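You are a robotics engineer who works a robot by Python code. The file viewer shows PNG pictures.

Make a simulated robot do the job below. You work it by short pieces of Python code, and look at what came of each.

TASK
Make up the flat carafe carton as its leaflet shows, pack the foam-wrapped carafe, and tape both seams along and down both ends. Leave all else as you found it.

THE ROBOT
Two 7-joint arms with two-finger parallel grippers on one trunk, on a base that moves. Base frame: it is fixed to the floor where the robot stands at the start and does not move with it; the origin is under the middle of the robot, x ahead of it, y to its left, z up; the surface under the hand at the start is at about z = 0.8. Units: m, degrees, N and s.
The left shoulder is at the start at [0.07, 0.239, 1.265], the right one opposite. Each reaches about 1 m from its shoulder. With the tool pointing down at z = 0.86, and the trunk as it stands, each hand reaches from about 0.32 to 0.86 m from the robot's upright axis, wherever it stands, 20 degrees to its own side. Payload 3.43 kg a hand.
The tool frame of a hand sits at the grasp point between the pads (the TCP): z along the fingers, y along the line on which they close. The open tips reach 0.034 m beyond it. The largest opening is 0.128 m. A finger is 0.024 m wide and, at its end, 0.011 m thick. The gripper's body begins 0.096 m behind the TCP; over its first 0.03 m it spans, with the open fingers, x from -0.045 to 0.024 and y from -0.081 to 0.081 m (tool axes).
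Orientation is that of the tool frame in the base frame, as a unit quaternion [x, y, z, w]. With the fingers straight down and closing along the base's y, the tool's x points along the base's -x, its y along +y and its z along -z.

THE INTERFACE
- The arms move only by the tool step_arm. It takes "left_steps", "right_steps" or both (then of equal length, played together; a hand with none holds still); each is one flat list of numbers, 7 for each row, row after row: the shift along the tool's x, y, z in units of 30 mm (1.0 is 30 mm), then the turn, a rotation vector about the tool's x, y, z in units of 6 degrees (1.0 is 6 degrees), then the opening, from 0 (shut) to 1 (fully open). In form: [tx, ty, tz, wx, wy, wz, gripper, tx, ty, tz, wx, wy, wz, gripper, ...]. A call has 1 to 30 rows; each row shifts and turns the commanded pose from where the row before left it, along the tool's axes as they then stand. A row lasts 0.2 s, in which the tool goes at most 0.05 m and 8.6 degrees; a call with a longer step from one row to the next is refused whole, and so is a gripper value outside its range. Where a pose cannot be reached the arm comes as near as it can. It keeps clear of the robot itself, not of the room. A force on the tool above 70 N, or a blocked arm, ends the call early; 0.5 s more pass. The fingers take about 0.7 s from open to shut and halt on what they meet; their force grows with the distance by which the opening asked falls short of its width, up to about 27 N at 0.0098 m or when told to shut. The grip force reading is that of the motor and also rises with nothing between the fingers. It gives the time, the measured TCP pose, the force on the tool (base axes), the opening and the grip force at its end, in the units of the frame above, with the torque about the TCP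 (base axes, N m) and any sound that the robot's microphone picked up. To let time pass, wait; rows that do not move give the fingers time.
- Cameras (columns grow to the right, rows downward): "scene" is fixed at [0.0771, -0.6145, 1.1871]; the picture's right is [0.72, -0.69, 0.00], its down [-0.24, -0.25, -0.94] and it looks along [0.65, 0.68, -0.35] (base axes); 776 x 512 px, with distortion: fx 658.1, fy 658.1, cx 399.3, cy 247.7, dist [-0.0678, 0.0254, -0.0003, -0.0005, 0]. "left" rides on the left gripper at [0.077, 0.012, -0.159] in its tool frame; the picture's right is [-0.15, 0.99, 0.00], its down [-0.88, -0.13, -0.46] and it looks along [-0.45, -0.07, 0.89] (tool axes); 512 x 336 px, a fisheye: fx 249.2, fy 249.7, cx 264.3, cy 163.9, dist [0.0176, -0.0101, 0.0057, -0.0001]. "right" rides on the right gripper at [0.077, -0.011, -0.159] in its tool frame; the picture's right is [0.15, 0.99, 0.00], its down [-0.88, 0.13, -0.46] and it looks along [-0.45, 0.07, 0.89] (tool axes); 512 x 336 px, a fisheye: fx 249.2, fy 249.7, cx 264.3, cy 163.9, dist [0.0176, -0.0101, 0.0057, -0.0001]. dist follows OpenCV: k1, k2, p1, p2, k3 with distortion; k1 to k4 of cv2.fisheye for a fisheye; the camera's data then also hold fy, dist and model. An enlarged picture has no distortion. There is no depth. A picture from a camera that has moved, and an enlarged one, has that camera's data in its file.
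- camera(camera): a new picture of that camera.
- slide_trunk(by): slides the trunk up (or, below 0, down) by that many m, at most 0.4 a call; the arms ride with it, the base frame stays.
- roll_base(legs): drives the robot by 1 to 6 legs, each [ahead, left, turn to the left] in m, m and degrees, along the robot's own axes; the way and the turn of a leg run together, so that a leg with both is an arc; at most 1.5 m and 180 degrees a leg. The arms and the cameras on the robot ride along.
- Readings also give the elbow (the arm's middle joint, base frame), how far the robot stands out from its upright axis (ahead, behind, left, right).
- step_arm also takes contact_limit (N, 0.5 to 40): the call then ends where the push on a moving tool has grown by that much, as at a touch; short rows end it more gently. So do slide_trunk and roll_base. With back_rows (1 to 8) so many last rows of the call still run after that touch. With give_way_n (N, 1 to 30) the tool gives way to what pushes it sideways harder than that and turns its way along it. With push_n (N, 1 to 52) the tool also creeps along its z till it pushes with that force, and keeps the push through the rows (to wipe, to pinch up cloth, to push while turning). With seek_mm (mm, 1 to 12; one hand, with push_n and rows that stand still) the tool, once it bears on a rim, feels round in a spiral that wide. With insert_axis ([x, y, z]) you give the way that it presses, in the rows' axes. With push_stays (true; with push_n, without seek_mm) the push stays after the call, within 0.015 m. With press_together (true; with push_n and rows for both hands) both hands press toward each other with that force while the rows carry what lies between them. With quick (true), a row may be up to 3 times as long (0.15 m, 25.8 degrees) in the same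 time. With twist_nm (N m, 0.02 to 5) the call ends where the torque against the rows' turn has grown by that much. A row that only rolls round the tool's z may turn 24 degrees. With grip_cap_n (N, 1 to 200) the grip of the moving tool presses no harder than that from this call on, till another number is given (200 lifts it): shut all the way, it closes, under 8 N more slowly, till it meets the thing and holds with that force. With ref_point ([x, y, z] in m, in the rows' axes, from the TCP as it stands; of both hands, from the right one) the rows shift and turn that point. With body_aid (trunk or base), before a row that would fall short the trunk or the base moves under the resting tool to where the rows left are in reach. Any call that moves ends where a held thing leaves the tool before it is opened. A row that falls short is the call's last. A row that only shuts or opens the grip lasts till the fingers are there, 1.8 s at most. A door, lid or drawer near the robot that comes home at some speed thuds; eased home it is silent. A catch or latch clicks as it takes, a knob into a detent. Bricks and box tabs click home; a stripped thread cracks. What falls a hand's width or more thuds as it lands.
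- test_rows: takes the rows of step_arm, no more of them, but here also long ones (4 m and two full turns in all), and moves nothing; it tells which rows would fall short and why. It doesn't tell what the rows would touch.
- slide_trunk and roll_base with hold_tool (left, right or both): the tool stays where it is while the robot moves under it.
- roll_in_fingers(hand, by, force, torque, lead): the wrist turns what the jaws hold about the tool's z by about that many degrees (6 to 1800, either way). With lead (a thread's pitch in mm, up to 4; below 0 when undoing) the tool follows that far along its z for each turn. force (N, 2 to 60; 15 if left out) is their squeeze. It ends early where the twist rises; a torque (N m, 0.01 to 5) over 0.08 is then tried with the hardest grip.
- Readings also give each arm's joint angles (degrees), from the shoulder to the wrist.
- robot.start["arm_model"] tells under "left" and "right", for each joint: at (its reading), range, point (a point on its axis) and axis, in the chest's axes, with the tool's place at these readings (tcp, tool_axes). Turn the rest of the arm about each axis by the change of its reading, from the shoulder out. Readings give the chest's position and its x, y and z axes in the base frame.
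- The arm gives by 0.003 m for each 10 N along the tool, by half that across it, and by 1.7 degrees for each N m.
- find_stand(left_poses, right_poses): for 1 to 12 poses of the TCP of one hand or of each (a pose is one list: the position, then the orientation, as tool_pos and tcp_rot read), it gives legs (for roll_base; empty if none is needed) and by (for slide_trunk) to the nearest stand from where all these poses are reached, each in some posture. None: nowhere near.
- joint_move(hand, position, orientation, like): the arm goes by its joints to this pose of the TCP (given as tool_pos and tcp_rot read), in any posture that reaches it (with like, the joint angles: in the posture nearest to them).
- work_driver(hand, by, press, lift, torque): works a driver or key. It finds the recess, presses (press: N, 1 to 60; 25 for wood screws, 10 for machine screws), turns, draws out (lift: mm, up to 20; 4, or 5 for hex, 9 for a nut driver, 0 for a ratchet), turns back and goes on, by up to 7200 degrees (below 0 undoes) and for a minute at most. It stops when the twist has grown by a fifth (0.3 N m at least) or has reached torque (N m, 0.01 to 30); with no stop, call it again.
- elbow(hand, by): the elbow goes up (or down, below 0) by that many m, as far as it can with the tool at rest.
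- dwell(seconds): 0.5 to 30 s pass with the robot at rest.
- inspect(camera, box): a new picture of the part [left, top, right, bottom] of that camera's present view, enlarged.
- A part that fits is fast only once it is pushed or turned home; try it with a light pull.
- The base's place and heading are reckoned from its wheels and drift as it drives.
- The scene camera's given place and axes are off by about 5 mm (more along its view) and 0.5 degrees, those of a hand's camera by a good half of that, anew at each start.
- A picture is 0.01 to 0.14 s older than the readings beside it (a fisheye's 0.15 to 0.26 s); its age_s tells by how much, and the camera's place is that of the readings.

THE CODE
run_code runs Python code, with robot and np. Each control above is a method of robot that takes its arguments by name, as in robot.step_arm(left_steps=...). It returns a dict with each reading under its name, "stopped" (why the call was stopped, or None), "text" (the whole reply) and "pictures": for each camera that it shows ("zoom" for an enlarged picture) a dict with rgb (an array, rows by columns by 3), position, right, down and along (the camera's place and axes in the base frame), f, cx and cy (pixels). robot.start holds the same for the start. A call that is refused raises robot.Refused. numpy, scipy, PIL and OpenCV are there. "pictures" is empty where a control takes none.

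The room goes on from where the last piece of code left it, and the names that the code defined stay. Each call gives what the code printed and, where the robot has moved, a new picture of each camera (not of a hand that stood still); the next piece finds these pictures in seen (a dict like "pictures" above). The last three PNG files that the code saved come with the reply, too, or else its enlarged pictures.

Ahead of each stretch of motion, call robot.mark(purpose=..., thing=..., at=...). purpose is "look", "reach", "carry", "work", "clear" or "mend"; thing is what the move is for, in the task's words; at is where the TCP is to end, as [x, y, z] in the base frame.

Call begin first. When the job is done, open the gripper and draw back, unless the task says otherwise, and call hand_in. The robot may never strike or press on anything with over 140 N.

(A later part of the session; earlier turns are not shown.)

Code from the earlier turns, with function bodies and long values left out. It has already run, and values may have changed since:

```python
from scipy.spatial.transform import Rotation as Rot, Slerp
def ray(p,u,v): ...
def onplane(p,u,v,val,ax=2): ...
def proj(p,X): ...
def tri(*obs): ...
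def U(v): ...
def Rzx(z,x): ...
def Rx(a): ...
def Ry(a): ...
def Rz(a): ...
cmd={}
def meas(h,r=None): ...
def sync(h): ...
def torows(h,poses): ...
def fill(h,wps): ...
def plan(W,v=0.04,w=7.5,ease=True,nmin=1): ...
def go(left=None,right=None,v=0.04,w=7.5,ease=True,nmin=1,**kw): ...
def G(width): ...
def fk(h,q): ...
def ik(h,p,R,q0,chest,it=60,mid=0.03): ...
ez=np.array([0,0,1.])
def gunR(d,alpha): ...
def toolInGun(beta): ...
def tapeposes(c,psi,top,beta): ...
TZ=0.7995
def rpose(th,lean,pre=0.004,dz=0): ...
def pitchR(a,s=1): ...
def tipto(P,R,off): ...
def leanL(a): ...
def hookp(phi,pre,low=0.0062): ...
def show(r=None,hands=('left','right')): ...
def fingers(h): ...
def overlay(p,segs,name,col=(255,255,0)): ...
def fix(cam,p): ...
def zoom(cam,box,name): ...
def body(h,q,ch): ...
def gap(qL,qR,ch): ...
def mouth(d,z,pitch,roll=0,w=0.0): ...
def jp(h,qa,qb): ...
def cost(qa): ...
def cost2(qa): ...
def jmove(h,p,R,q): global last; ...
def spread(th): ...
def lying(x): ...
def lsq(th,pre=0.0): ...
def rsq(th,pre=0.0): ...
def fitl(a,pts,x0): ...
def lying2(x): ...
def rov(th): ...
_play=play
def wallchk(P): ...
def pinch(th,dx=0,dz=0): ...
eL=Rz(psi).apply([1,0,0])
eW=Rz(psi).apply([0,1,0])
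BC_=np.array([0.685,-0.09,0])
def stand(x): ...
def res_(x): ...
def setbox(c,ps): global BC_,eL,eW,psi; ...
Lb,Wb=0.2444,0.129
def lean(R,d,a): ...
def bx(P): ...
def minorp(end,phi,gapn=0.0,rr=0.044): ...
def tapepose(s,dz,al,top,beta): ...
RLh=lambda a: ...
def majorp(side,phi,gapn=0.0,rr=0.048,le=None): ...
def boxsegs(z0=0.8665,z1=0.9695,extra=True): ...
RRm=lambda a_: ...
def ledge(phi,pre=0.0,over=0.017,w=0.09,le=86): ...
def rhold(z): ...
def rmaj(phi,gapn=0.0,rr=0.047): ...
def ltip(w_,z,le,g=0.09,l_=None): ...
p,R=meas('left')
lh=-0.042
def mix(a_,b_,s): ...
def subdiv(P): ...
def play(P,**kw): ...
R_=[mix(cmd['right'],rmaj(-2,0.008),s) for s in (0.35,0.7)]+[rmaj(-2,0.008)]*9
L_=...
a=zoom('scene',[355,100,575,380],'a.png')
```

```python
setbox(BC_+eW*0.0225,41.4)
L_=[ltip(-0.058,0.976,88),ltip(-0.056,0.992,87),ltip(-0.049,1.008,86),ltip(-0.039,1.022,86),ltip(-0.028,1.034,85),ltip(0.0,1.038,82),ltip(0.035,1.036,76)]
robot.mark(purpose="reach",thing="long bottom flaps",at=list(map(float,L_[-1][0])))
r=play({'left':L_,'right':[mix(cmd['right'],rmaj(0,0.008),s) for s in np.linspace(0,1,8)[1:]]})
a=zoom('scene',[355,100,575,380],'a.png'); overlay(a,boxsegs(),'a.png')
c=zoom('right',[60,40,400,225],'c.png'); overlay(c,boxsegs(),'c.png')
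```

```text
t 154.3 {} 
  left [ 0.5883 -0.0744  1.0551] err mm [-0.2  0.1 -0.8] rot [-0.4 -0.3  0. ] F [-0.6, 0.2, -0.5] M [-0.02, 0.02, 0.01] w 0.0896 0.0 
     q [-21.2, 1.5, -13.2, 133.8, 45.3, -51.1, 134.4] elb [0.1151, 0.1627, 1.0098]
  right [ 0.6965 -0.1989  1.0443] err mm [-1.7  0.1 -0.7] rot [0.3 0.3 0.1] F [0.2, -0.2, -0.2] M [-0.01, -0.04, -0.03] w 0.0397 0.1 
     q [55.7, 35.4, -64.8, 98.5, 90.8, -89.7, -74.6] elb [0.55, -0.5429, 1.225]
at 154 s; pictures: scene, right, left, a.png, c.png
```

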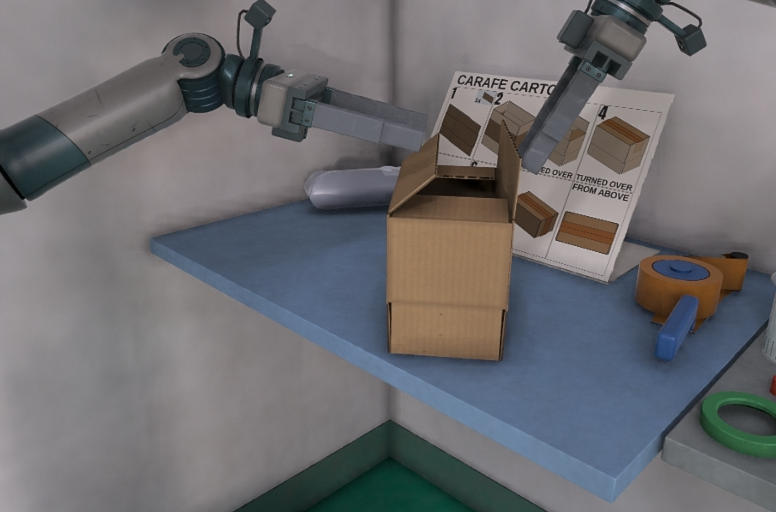

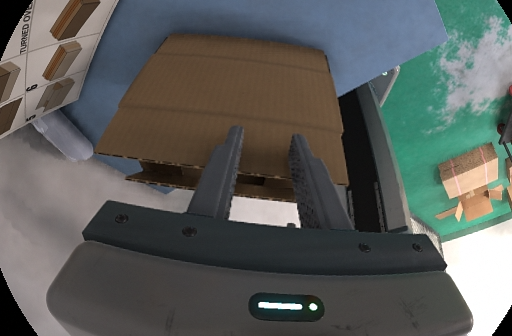

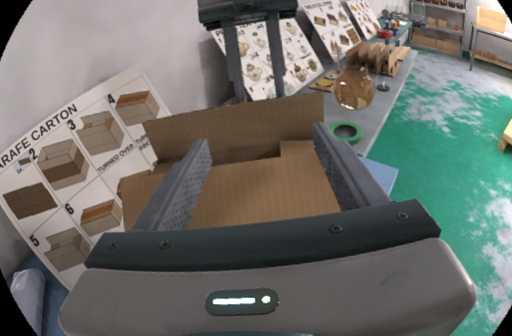

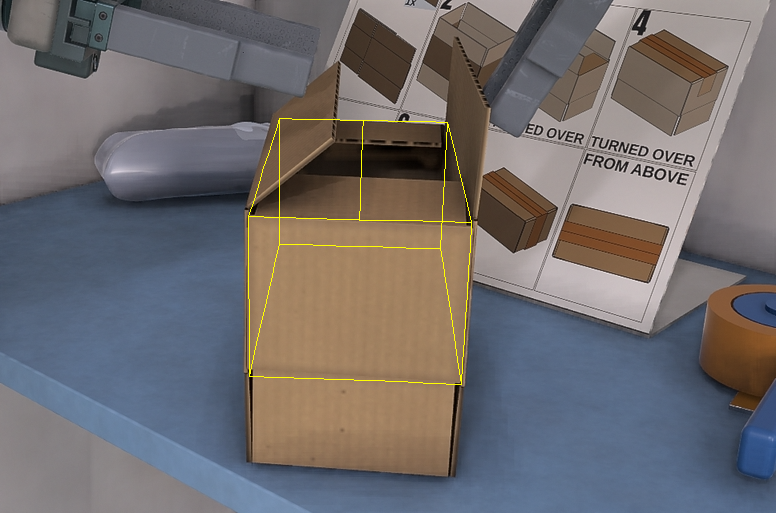

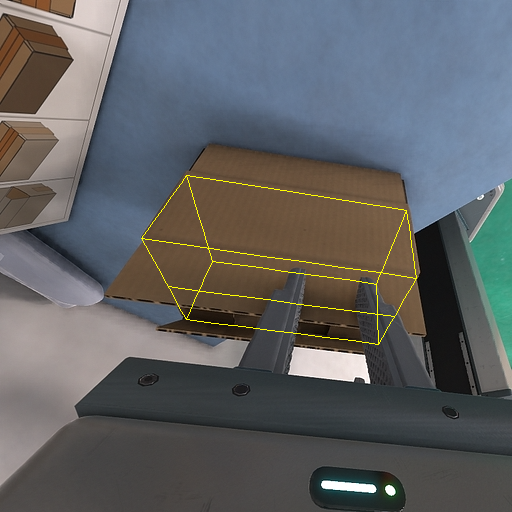

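```python
ZJ=0.9715
def redge(phi,pre=0.0,le=14,rr=0.0655):
    t=np.radians(phi); v=eW*np.sin(t)+ez*np.cos(t); n=-eW*np.cos(t)+ez*np.sin(t)
    H=BC_+eL*lh-eW*(Wb/2-0.0015)+ez*(ZJ-0.0015); R=RRm(le)
    up=0.012*max(0,np.sin(np.radians(phi+le-90)))
    return (tipto(H+v*rr+n*0.003+ez*(up-pre),R,[0,0,0.034]),R,G(0.04))
def lface(phi,pre=0.0,le=76,rr=0.052,g=0.09):
    t=np.radians(phi)
    return ltip(Wb/2-0.0015-rr*np.sin(t)+0.0033*np.cos(t),ZJ-0.0015+rr*np.cos(t)+0.0033*np.sin(t)-pre,le,g)
L_=[lface(49,-0.012),lface(50,0),lface(58,.001),lface(68,.001),lface(78,.001),lface(86,.001),lface(90,.004),lface(90,.007)]
e0=redge(-3,-0.006); c0=cmd['right']
R_=[(c0[0]+ez*0.015,c0[1],c0[2]),(c0[0]+ez*0.032,RRm(24),c0[2]),mix((c0[0]+ez*0.036,RRm(24),c0[2]),e0,0.5)]+[e0]*5
robot.mark(purpose="work",thing="long bottom flaps",at=list(map(float,L_[-1][0])))
r=play({'left':L_,'right':R_})
a=zoom('scene',[365,90,565,235],'a.png'); overlay(a,boxsegs(),'a.png')
```

```text
t 156.7 {} 
  left [ 0.6034 -0.0922  0.9948] err mm [-1.   0.3  8.6] rot [-1.4 -2.   0.1] F [-2.3, 0.7, 22.2] M [-0.3, -0.63, -0.04] w 0.0894 0.1 
     q [-19.9, 3.0, -16.5, 121.3, 52.7, -39.5, 123.9] elb [0.1284, 0.1738, 1.0094]
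  right [ 0.6794 -0.1821  1.0757] err mm [-3.5 -0.5  1.5] rot [ 0.5  0.1 -0.2] F [-0.2, 0.2, 1.7] M [-0.04, 0.0, 0.04] w 0.0397 0.1 
     q [60.7, 33.3, -68.8, 109.8, 80.9, -94.2, -59.9] elb [0.5758, -0.5273, 1.2475]
at 157 s; pictures: scene, right, left, a.png
```

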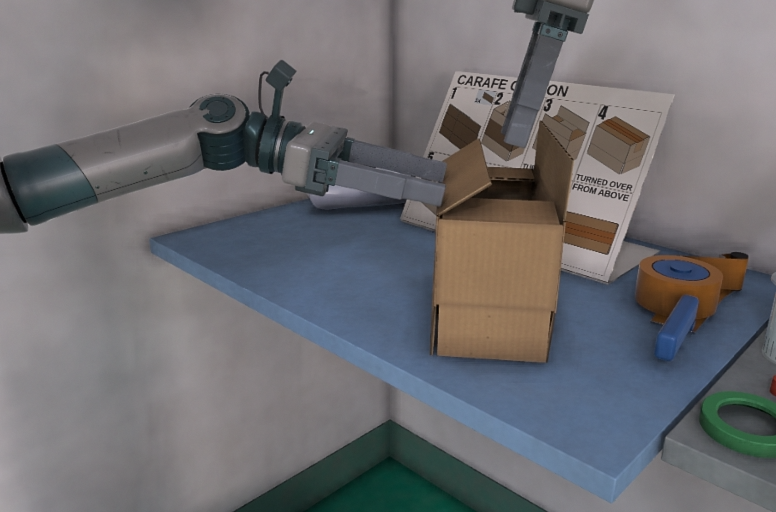

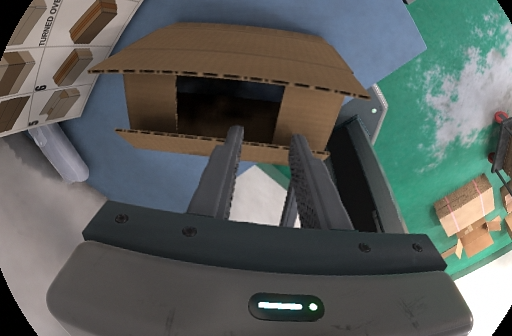

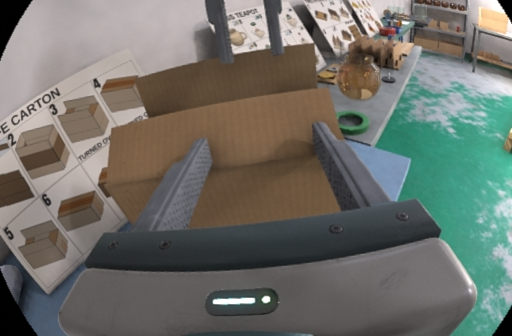

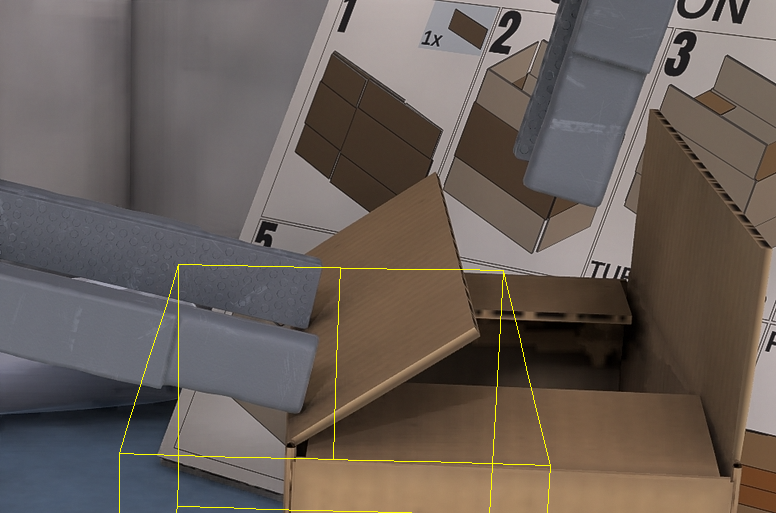

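```python
sr=fix('right',seen['right']); sl_=fix('left',seen['left'])
pts={}
for n,o in [('R top near',[(a,768,245),(sr,372,96),(sl_,314,42)]),('R top far',[(a,654,111),(sr,89,71),(sl_,142,77)]),('L top near',[(a,477,332),(sr,330,157),(sl_,332,89)]),('L top far',[(a,438,174),(sr,116,130),(sl_,111,127)])]:
    X,e=tri(*o); pts[n]=X; print(n,X,bx(X),e)
print(bx(onplane(a,291,446,0.9715)),bx(onplane(a,737,466,0.9715)))
setbox(BC_-eW*0.052,41.4)
c=zoom('right',[60,0,400,200],'c.png'); overlay(c,boxsegs(0.868,0.9715),'c.png'); overlay(a,boxsegs(0.868,0.9715),'a.png')
```

```text
R top near [ 0.6571 -0.2676  1.0374] [-0.118 -0.125  1.037] [0.0025, 0.0021, 0.0015]
R top far [ 0.8248 -0.1134  1.0372] [ 0.11  -0.12   1.037] [0.0037, 0.004, 0.0036]
L top near [ 0.604  -0.2025  1.0082] [-0.115 -0.041  1.008] [0.0003, 0.0005, 0.0005]
L top far [ 0.7792 -0.0443  1.0091] [ 0.121 -0.038  1.009] [0.0017, 0.0021, 0.0029]
[-0.116  0.013  0.972] [-0.124 -0.119  0.972]
at 157 s; pictures: c.png, a.png
```

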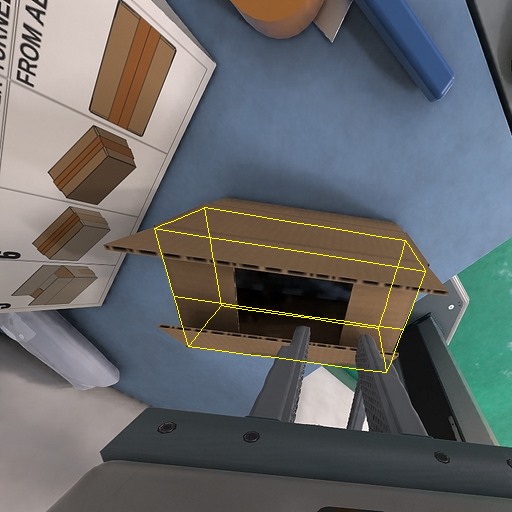

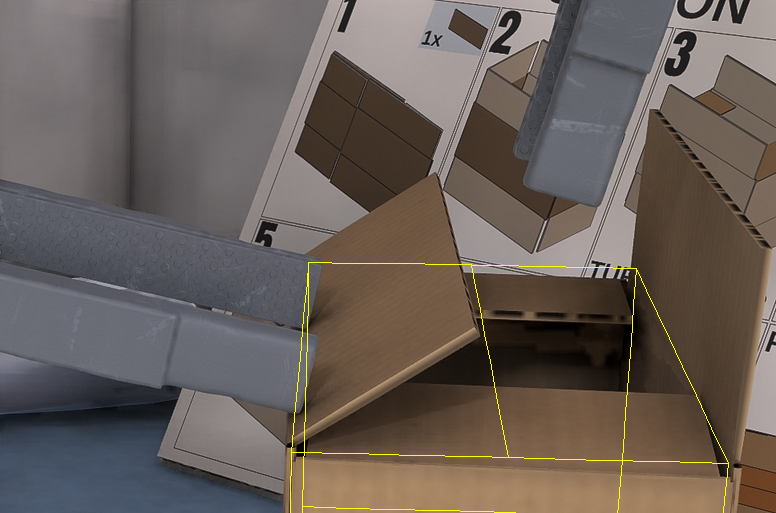

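```python
Wb=0.131; setbox(BC_-eW*0.0005,41.8); lh=-0.042
def redge(phi,pre=0.0,le=14,off=0.003):
    t=np.radians(phi); v=eW*np.sin(t)+ez*np.cos(t); n=-eW*np.cos(t)+ez*np.sin(t)
    H=BC_+eL*lh-eW*(Wb/2-0.0015)+ez*(ZJ-0.0015); R=RRm(le)
    up=(0.012+off)*max(0,np.sin(np.radians(phi+le-90)))
    return (tipto(H+v*0.0655+n*0.003+ez*(up-pre),R,[-off,0,0.034]),R,G(0.04))
L_=[ltip(0.07,0.982,77),ltip(0.06,1.005,80),ltip(0.035,1.022,83),ledge(49,-0.006,0.019),ledge(50,0,0.019),ledge(54,0.001,0.019)]
R_=[mix(cmd['right'],redge(-4,-0.006),s) for s in (0.15,0.45,0.8,1.0)]+[redge(-4,-0.002),redge(-4,0.0)]
robot.mark(purpose="reach",thing="long bottom flaps",at=list(map(float,R_[-1][0])))
r=play({'left':L_,'right':R_})
robot.mark(purpose="work",thing="long bottom flaps",at=list(map(float,redge(45)[0])))
r=play({'right':[redge(t,0.002) for t in (-3,3,11,20,29,37,45)]},contact_limit=20)
a=zoom('scene',[390,90,590,235],'a.png'); overlay(a,boxsegs(0.868,0.9715),'a.png')
```

```text
t 159.4 {} 
  left [ 0.6495 -0.1414  1.025 ] err mm [1.1 1.3 1.8] rot [-0.3 -0.4  0. ] F [-0.9, 0.7, 2.4] M [-0.02, -0.04, -0.02] w 0.0896 0.1 
     q [-13.4, -0.3, -20.9, 115.2, 57.5, -32.8, 119.6] elb [0.174, 0.1493, 0.998]
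  right [ 0.7204 -0.2244  1.0655] err mm [-1.2  0.2 -1.9] rot [ 0.4  0.3 -0. ] F [-0.5, -0.8, -0.8] M [0.02, -0.03, -0.03] w 0.0397 0.1 
     q [61.2, 36.0, -67.9, 103.2, 82.0, -93.8, -69.3] elb [0.5673, -0.5442, 1.255]
t 162.2 {} 
  left [ 0.6482 -0.142   1.0247] err mm [-0.2  0.7  1.5] rot [-0.3 -0.3  0. ] F [0.9, -0.6, 0.3] M [0.0, -0.02, -0.03] w 0.0896 0.0 
     q [-13.4, -0.3, -20.9, 115.2, 57.3, -32.9, 119.7] elb [0.174, 0.1493, 0.998]
  right [ 0.6853 -0.1857  1.0491] err mm [-1.8  0.3  0.4] rot [ 0.4  0.4 -0.1] F [-0.9, 0.3, 2.4] M [-0.01, 0.01, -0.05] w 0.0397 0.0 
     q [58.8, 33.3, -69.6, 107.9, 78.9, -92.7, -62.5] elb [0.5686, -0.527, 1.2368]
at 162 s; pictures: scene, right, left, a.png
```

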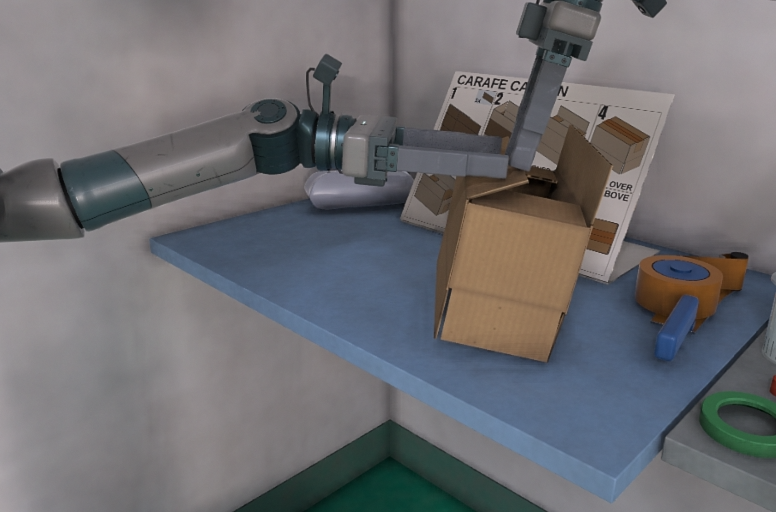

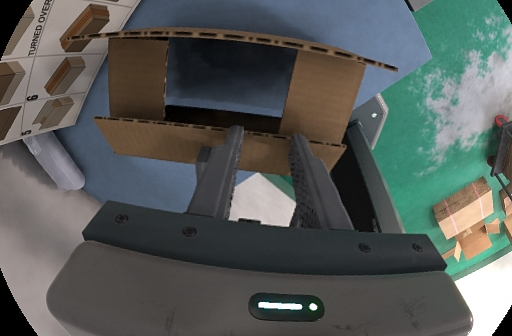

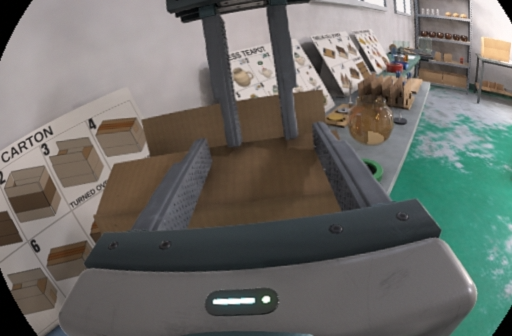

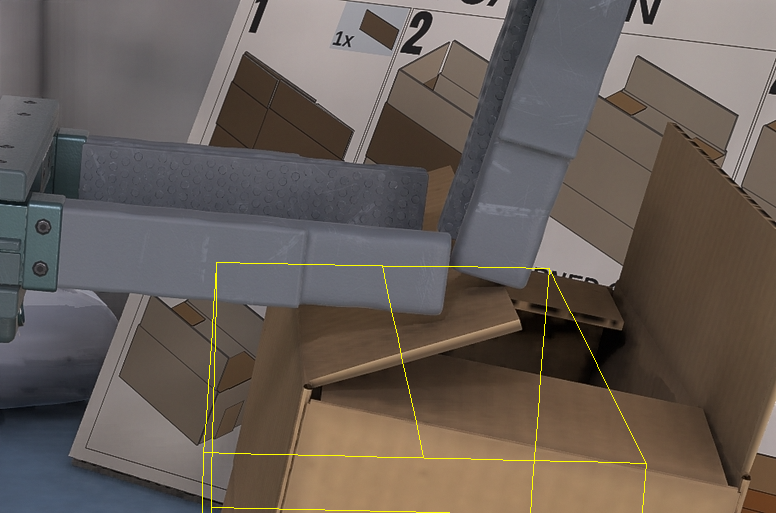

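```python
c0=cmd['right']; l0=cmd['left']
L_=[(l0[0]+eW*d+ez*z,l0[1],l0[2]) for d,z in [(0.006,0.0),(0.014,0.0),(0.022,0.0),(0.03,0.001),(0.04,0.003)]]
R_=[(c0[0]+eW*d+ez*z,c0[1],c0[2]) for d,z in [(0.003,0.003),(0.006,0.008),(0.008,0.016),(0.006,0.028),(0.0,0.038)]]
r0=rmaj(-4,0.014)
R_+=[mix((c0[0]+ez*0.04,c0[1],c0[2]),(r0[0]+ez*0.04,r0[1],r0[2]),s) for s in (0.45,0.9)]+[(r0[0]+ez*0.03,r0[1],r0[2])]
L_+=[ltip(0.05,1.01,82),ltip(0.058,1.003,78),ltip(0.06,1.0,76)]
robot.mark(purpose="mend",thing="carafe carton",at=list(map(float,r0[0])))
r=play({'left':L_,'right':R_})
a=zoom('scene',[390,90,590,235],'a.png'); overlay(a,boxsegs(0.868,0.9715),'a.png')
c=zoom('right',[60,20,400,220],'c.png'); overlay(c,boxsegs(0.868,0.9715),'c.png')
```

```text
t 164.3 {} 
  left [ 0.6053 -0.0952  1.0187] err mm [-1.1  0.6 -1.2] rot [-0.5 -0.4  0.1] F [-0.2, -0.5, -0.5] M [0.01, -0.04, -0.01] w 0.0896 0.1 
     q [-19.6, 0.4, -15.5, 126.2, 45.7, -45.9, 130.5] elb [0.1297, 0.156, 1.0039]
  right [ 0.7397 -0.2467  1.0744] err mm [-1.  -0.7 -0.5] rot [ 0.5  0.6 -0. ] F [0.9, -0.7, -0.2] M [-0.01, 0.0, -0.06] w 0.0397 0.0 
     q [59.6, 36.8, -62.5, 90.8, 94.6, -94.6, -82.4] elb [0.5613, -0.5501, 1.2508]
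at 164 s; pictures: scene, right, left, a.png, c.png
```

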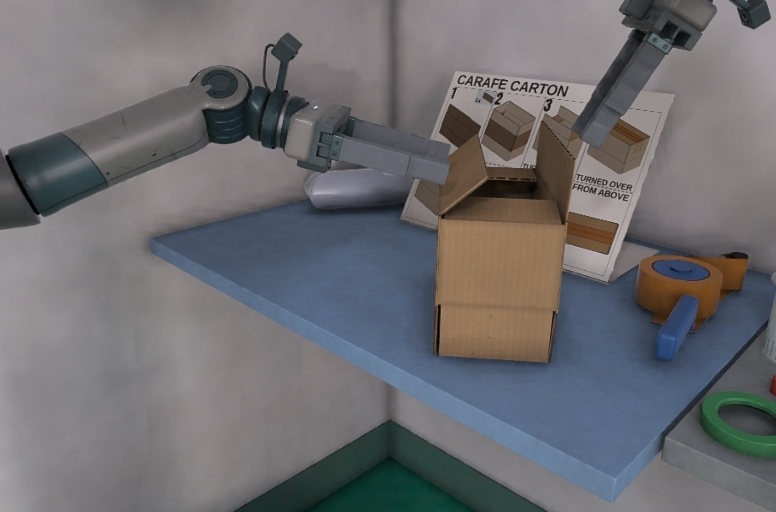

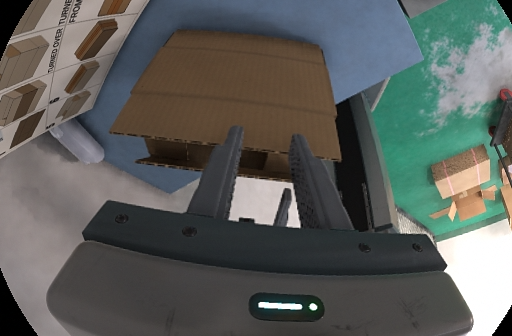

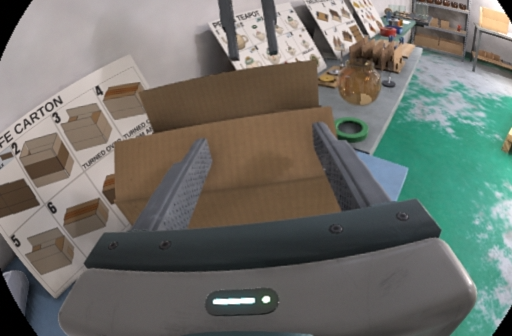

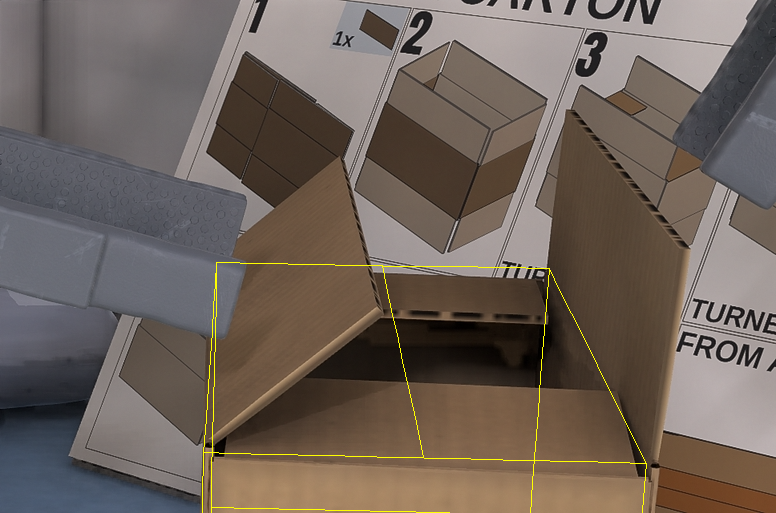

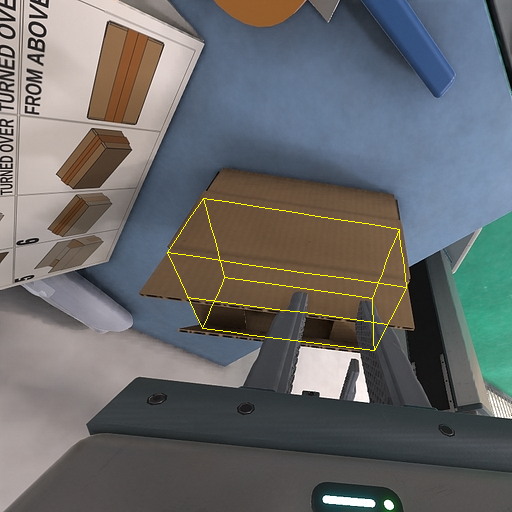

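```python
setbox(BC_-eW*0.001,41.8)
ph=[(-4,0.013,49,-0.006),(-4,0.002,49,0),(4,0,53,0),(14,0,58,0),(24,0,63,0),(34,0,67,0),(44,0,70,0),(54,0,71,0)]
robot.mark(purpose="work",thing="long bottom flaps",at=list(map(float,rmaj(88)[0])))
play({'left':[lface(49,-0.006,76,0.028)]*2,'right':[mix(cmd['right'],rmaj(-4,0.013),0.6),rmaj(-4,0.013)]},quiet=True)
r=play({'left':[lface(c_,d_,76,0.028) for a_,b_,c_,d_ in ph[1:]],'right':[rmaj(a_,b_) for a_,b_,c_,d_ in ph[1:]]},contact_limit=22)
a=zoom('scene',[390,90,590,235],'a.png'); overlay(a,boxsegs(0.868,0.9715),'a.png')
```

```text
t 168.6 {} 
  left [ 0.6207 -0.1124  1.0018] err mm [-0.6  0.1 -0.3] rot [-0.6 -0.4 -0. ] F [-1.4, 0.6, 3.2] M [-0.06, 0.0, 0.0] w 0.0896 0.1 
     q [-17.6, -1.0, -16.7, 121.5, 45.9, -43.8, 128.6] elb [0.14, 0.1461, 1.001]
  right [ 0.6945 -0.1938  1.035 ] err mm [-0.3  0.8  0.2] rot [0.4 0.2 0.1] F [1.6, -2.0, 0.3] M [-0.04, -0.01, 0.01] w 0.0397 0.1 
     q [57.0, 34.5, -68.1, 102.7, 83.5, -89.9, -69.5] elb [0.5577, -0.5345, 1.226]
at 169 s; pictures: scene, right, left, a.png
```

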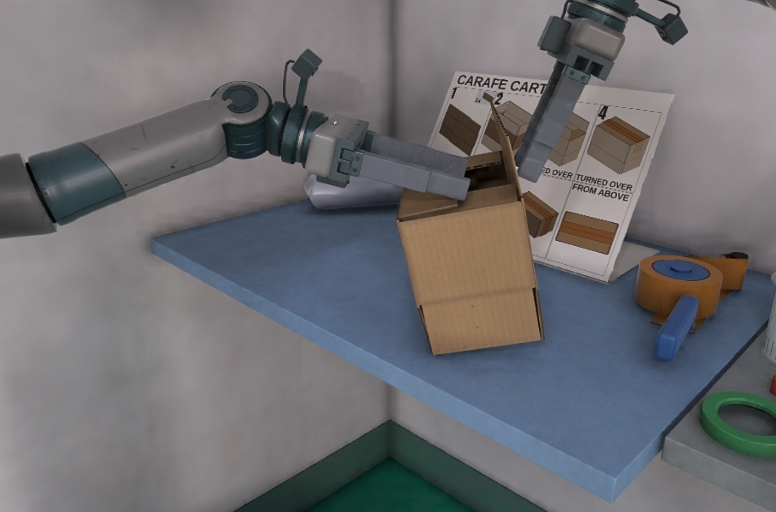

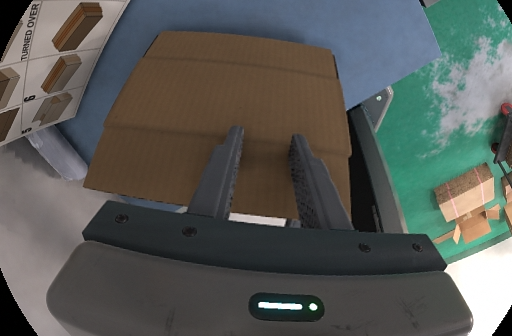

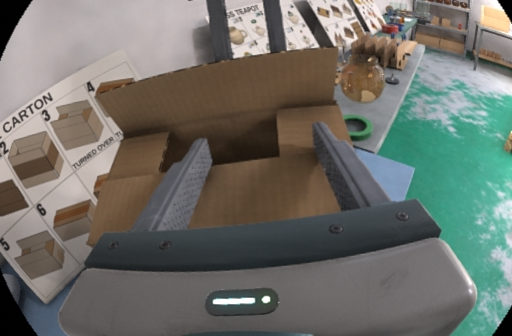

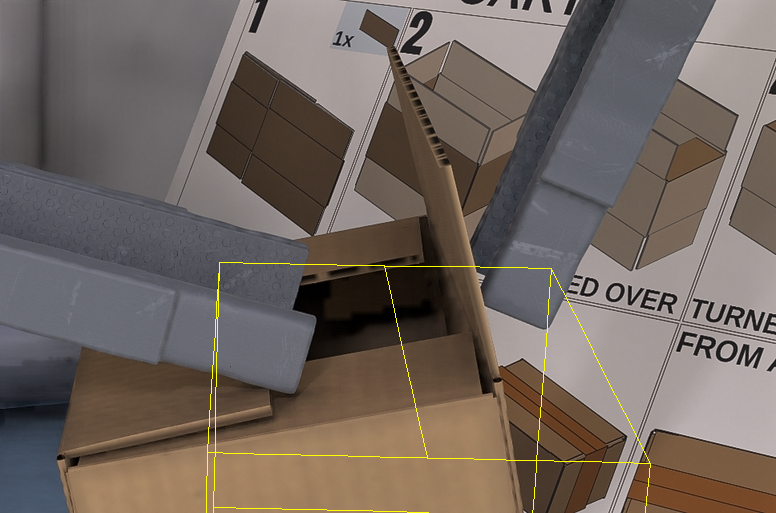

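```python
L_=[ltip(0.0385,0.981,76),ltip(0.037,0.979,76),ltip(0.033,0.977,76),ltip(0.028,0.975,76),ltip(0.022,0.973,76),ltip(0.017,0.970,76),ltip(0.014,0.966,76)]
R_=[mix(cmd['right'],rmaj(0,0.012),s) for s in (0.2,0.45,0.7,0.9,1,1,1)]
robot.mark(purpose="mend",thing="carafe carton",at=list(map(float,L_[-1][0])))
r=play({'left':L_,'right':R_})
a=zoom('scene',[355,90,595,380],'a.png'); overlay(a,boxsegs(0.868,0.9715),'a.png')
b=zoom('scene',[410,140,580,240],'b.png')
```

```text
t 170.3 {} 
  left [ 0.6386 -0.1322  0.9903] err mm [ 0.9 -1.4  4.4] rot [-1.  -0.7 -0.1] F [1.1, -1.8, 10.5] M [-0.23, -0.17, 0.0] w 0.0896 0.2 
     q [-15.2, -2.5, -17.8, 116.8, 46.4, -41.4, 126.7] elb [0.1592, 0.1341, 0.9994]
  right [ 0.7367 -0.2449  1.0456] err mm [-1.  -2.3 -1.4] rot [ 0.6  0.6 -0.2] F [1.3, 0.9, -0.9] M [0.0, -0.01, 0.0] w 0.0397 0.0 
     q [57.7, 36.6, -63.9, 90.0, 93.0, -92.0, -83.7] elb [0.5533, -0.5492, 1.2388]
at 170 s; pictures: scene, right, left, a.png, b.png
```

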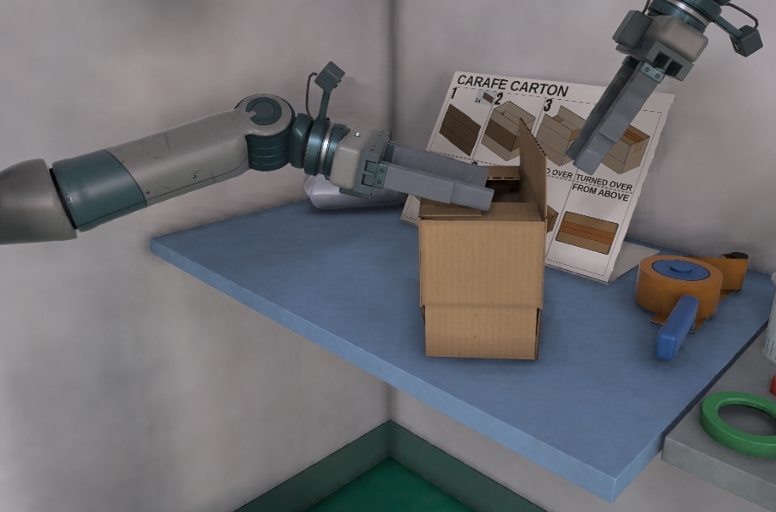

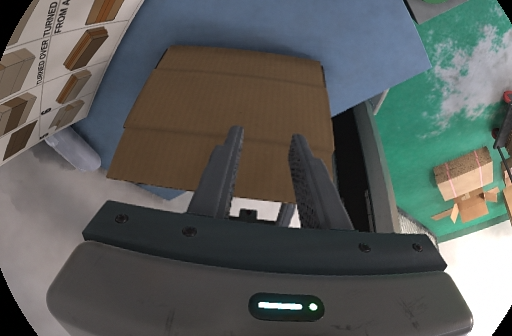

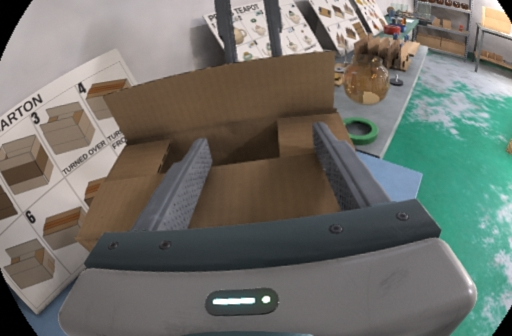

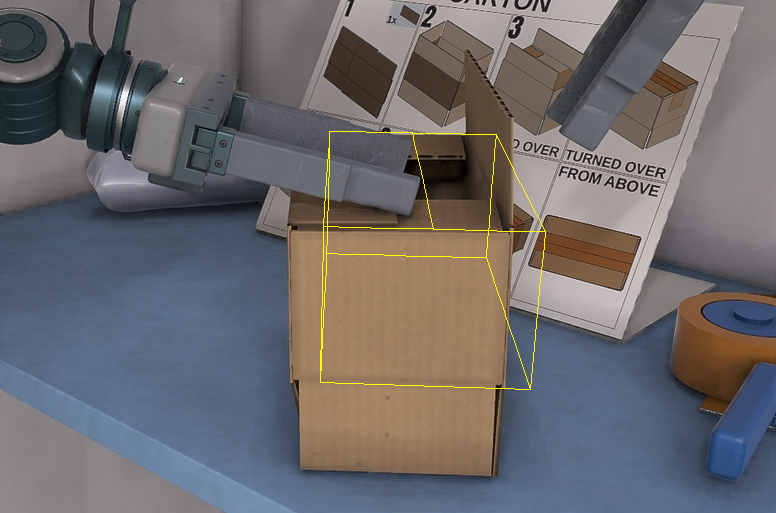

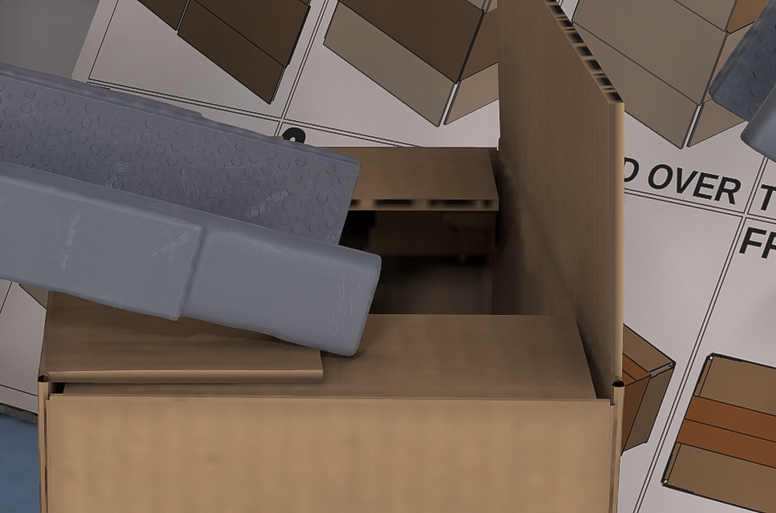

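```python
setbox(BC_+eW*0.021,41.8)
p,R=meas('left'); print(bx(p+R.apply([-0.012,0,0.034])))
def rpin(w_,z,le=6,l_=None,g=0.04):
    return (tipto(BC_+eL*(lh if l_ is None else l_)+eW*w_+ez*z,RRm(le),[0,0,0.034]),RRm(le),G(g))
robot.mark(purpose="mend",thing="long bottom flaps",at=list(map(float,rpin(0.012,0.97)[0])))
go(right=[rpin(-0.09,1.052,22),rpin(-0.02,1.05,10),rpin(0.012,0.99),rpin(0.012,0.970)],v=0.03)
r=play({'left':[ltip(-0.007,0.975,76),ltip(-0.002,0.980,76),ltip(0.012,0.980,76),ltip(0.014,0.973,76),ltip(0.014,0.966,76)]})
b=zoom('scene',[380,140,600,380],'b.png'); overlay(b,boxsegs(0.868,0.9715),'b.png')
```

```text
[-0.042 -0.009  0.971]
t 172.5 {} 
  left [ 0.6381 -0.1313  0.9882] err mm [ 0.4 -0.5  2.3] rot [-1.  -0.7 -0.1] F [2.5, -2.2, 6.3] M [-0.17, -0.07, 0.0] w 0.0896 0.0 
     q [-15.1, -2.5, -17.8, 116.5, 46.3, -41.5, 126.6] elb [0.1592, 0.1341, 0.9994]
  right [ 0.6473 -0.143   1.0064] err mm [-0.2 -1.3  2.6] rot [ 0.2  0.3 -0.2] F [-0.4, -0.6, 9.7] M [-0.06, 0.02, -0.02] w 0.0397 0.0 
     q [57.0, 27.4, -77.0, 113.1, 66.8, -94.0, -50.8] elb [0.5758, -0.4878, 1.2087]
t 173.9 {} 
  left [ 0.6237 -0.1134  0.9917] err mm [-0.   1.7  5.8] rot [-1.1 -0.9  0.1] F [-0.9, -0.1, 12.0] M [-0.34, -0.23, -0.01] w 0.0896 0.1 
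     q [-17.1, -0.4, -17.1, 118.8, 48.4, -41.1, 126.0] elb [0.1473, 0.15, 1.0048]
  right [ 0.6479 -0.1446  1.0078] err mm [ 0.4 -2.9  4. ] rot [ 0.1  0.1 -0.3] F [1.8, -1.4, 9.2] M [-0.16, -0.04, 0.01] w 0.0397 0.0 
     q [57.0, 27.4, -77.1, 113.0, 66.6, -94.1, -50.8] elb [0.5767, -0.4864, 1.2122]
at 174 s; pictures: scene, right, left, b.png
```

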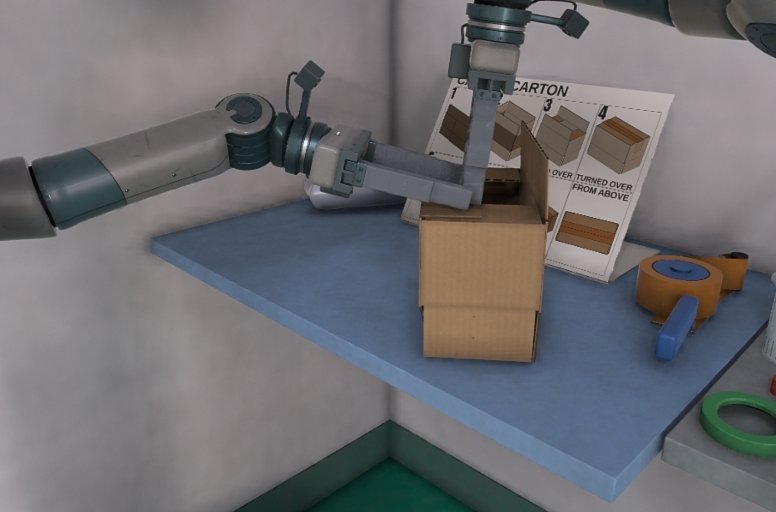

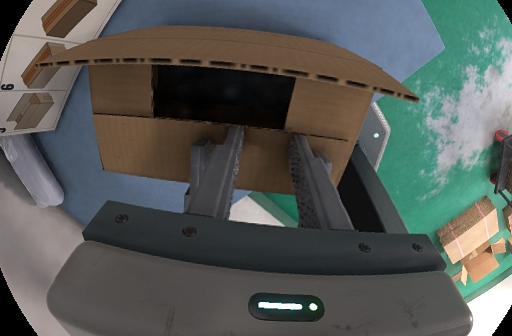

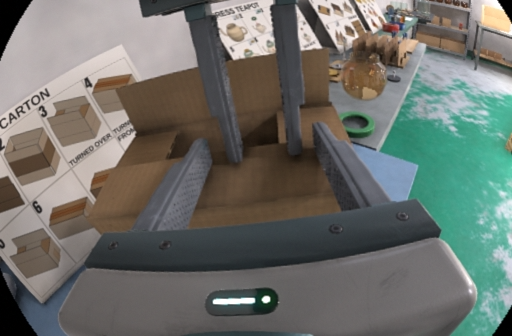

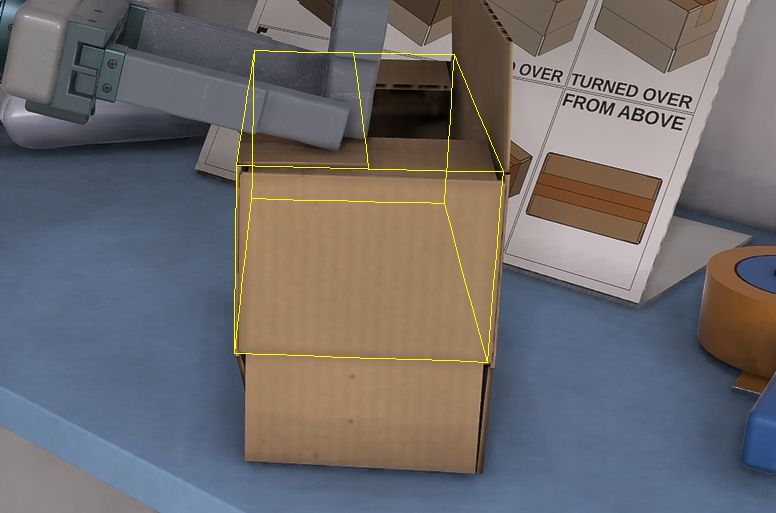

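```python
ZJ=0.9705; setbox(BC_-eW*0.001-eL*0.002,41.6); lh=-0.040
r0=rmaj(0,0.012)
robot.mark(purpose="reach",thing="long bottom flaps",at=list(map(float,r0[0])))
lp=(cmd['left'][0]-ez*0.003,cmd['left'][1],cmd['left'][2])
go([lp]*4,[rpin(0.008,1.02),rpin(-0.03,1.052,13),(r0[0]+ez*0.036,RRm(25),None),r0],v=0.03,quiet=True)
robot.mark(purpose="work",thing="long bottom flaps",at=list(map(float,rmaj(88)[0])))
r=play({'right':[rmaj(t) for t in (0,10,20,30,40)]},contact_limit=15)
b=zoom('scene',[380,100,600,380],'b.png'); overlay(b,boxsegs(0.867,0.9705),'b.png')
```

```text
t 178.8 {} 
  left [ 0.6237 -0.1157  0.9897] err mm [-0.  -0.6  6.8] rot [-1.4 -1.4  0.1] F [-0.5, 1.1, 16.9] M [-0.44, -0.29, 0.03] w 0.0896 0.0 
     q [-17.0, 0.6, -17.9, 118.3, 49.3, -39.4, 126.0] elb [0.149, 0.155, 1.0025]
  right [ 0.69   -0.1921  1.0435] err mm [ 0.8 -3.5  1.3] rot [ 0.   0.4 -0.2] F [3.8, -5.5, 4.7] M [-0.14, 0.04, 0.16] w 0.0402 0.5 
     q [57.7, 34.6, -68.0, 102.5, 85.9, -89.8, -69.0] elb [0.5621, -0.5359, 1.2321]
at 179 s; pictures: scene, right, b.png
```

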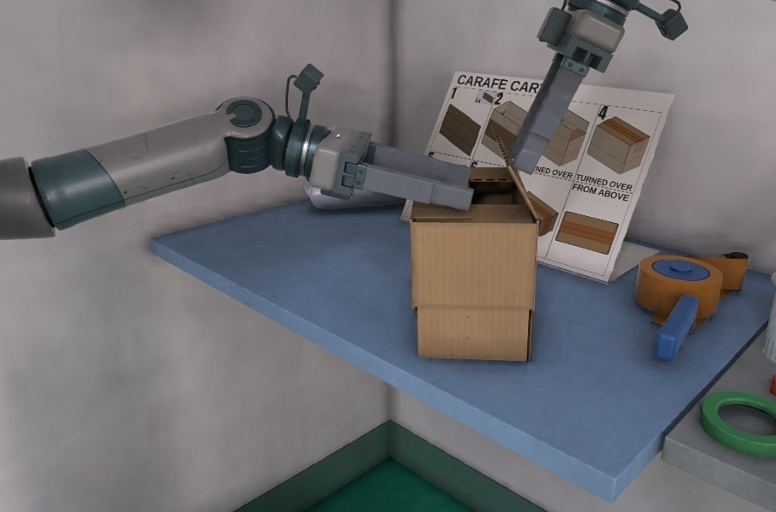

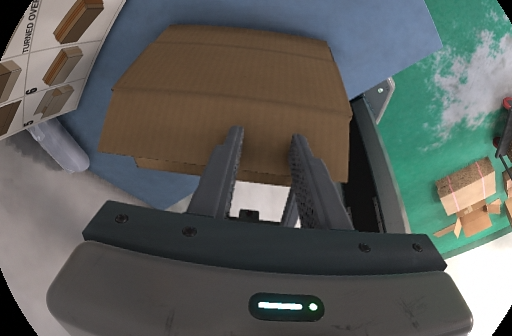

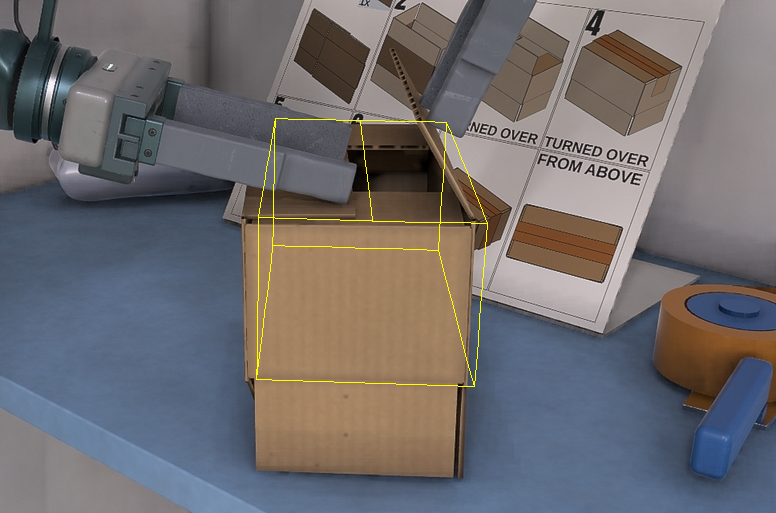

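```python
lp2=ltip(0.0145,0.9625,83)
setbox(BC_+eW*0.010,41.6)
ph=[(42,.047),(54,.046),(66,.045),(76,.045),(84,.045)]
r=play({'right':[rmaj(t,0,r_) for t,r_ in ph],'left':[mix(cmd['left'],lp2,s) for s in (0.5,1,1,1,1)]})
b=zoom('scene',[380,100,600,380],'b.png'); overlay(b,boxsegs(0.867,0.9705),'b.png')
a=zoom('scene',[395,140,565,240],'a.png')
```

```text
t 180.4 {} 
  left [ 0.6236 -0.1151  0.9859] err mm [ 1.  -1.4  7.3] rot [-1.5 -1.3  0. ] F [-1.5, 0.6, 17.8] M [-0.5, -0.34, -0.01] w 0.0895 0.1 
     q [-15.8, 6.3, -22.4, 113.5, 65.6, -27.4, 114.4] elb [0.1569, 0.1968, 1.0019]
  right [ 0.6699 -0.1678  1.0181] err mm [ 3.5 -4.9  6.4] rot [ 0.   0.  -0.1] F [8.2, -10.6, 14.7] M [-0.39, -0.11, 0.06] w 0.0395 0.1 
     q [56.6, 31.9, -72.0, 107.5, 76.8, -89.6, -61.3] elb [0.5624, -0.5187, 1.2204]
at 180 s; pictures: scene, right, left, b.png, a.png
```

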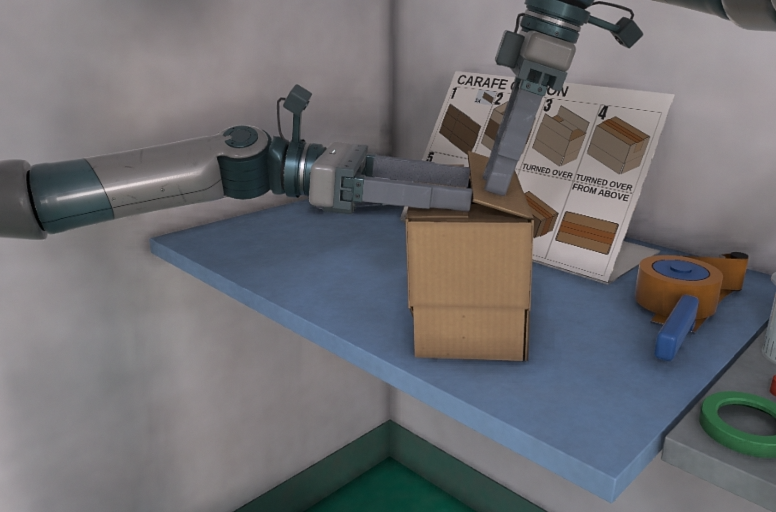

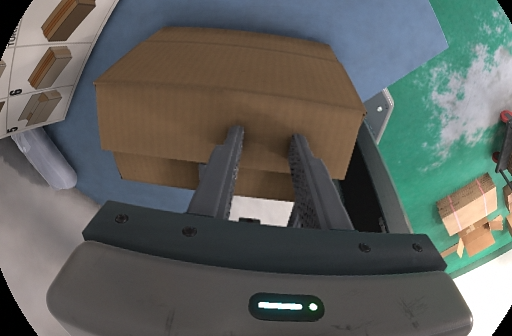

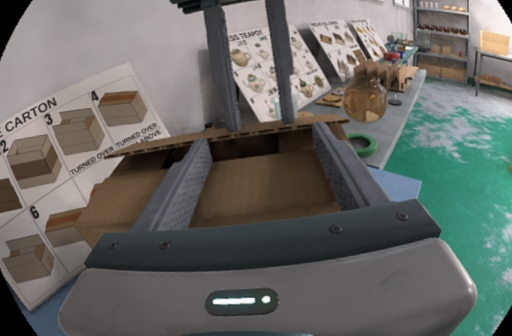

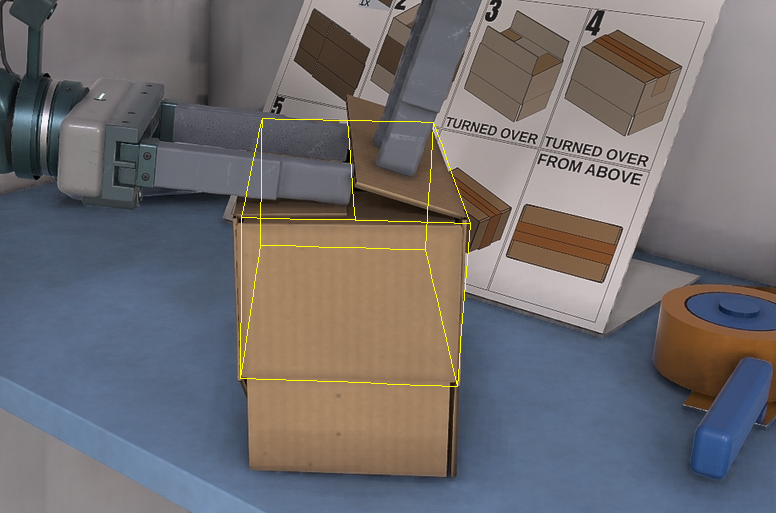

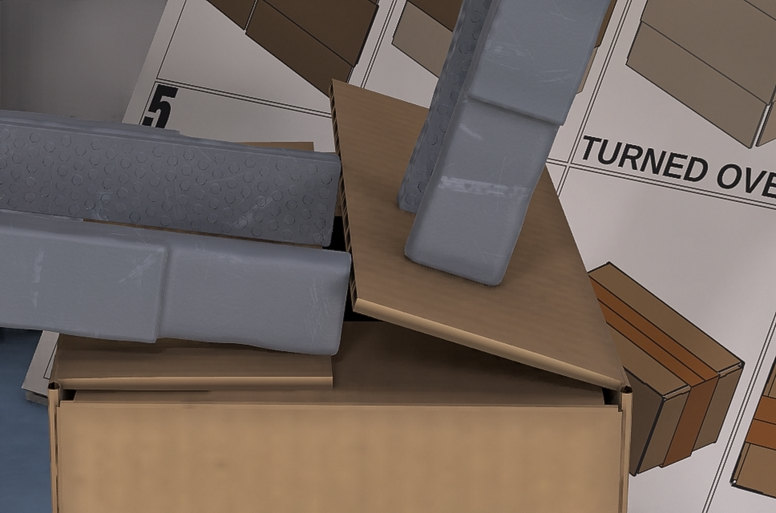

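```python
setbox(BC_+eW*0.003,41.6)
p,R=meas('left'); print(bx(p+R.apply([-0.012,0,0.034])))
p,R=meas('right'); print(bx(p+R.apply([0,0,0.034])))
L_=[ltip(0.002,0.971,83),ltip(0.008,0.975,83),ltip(0.012,0.975,83),ltip(0.012,0.975,83),ltip(0.012,0.975,83)]
R_=[rpin(-0.026,0.982,15),rpin(-0.026,0.982,15),rpin(-0.025,0.978,12),rpin(-0.024,0.972,9),rpin(-0.024,0.968,7)]
r=play({'left':L_,'right':R_})
b=zoom('scene',[380,100,600,380],'b.png'); overlay(b,boxsegs(0.867,0.9705),'b.png')
c=zoom('right',[70,20,400,220],'c.png'); overlay(c,boxsegs(0.867,0.9705,False),'c.png')
```

```text
[-0.04  -0.001  0.971]
[-0.041 -0.029  0.985]
t 181.9 {} 
  left [ 0.6147 -0.1058  0.9914] err mm [-1.   0.   0.3] rot [-0.6 -0.6  0.2] F [-0.4, 0.0, 3.9] M [-0.08, -0.1, 0.02] w 0.0896 0.1 
     q [-17.4, 6.2, -21.0, 116.2, 62.6, -29.8, 117.2] elb [0.1434, 0.1948, 1.0032]
  right [ 0.6639 -0.1596  1.0079] err mm [0.1 0.4 6.2] rot [ 0.3 -0.1 -0.4] F [2.8, -3.6, 13.8] M [-0.32, -0.05, -0.03] w 0.0396 0.4 
     q [57.4, 29.5, -76.0, 111.2, 68.2, -92.5, -54.5] elb [0.5721, -0.5008, 1.2194]
at 182 s; pictures: scene, right, left, b.png, c.png
```

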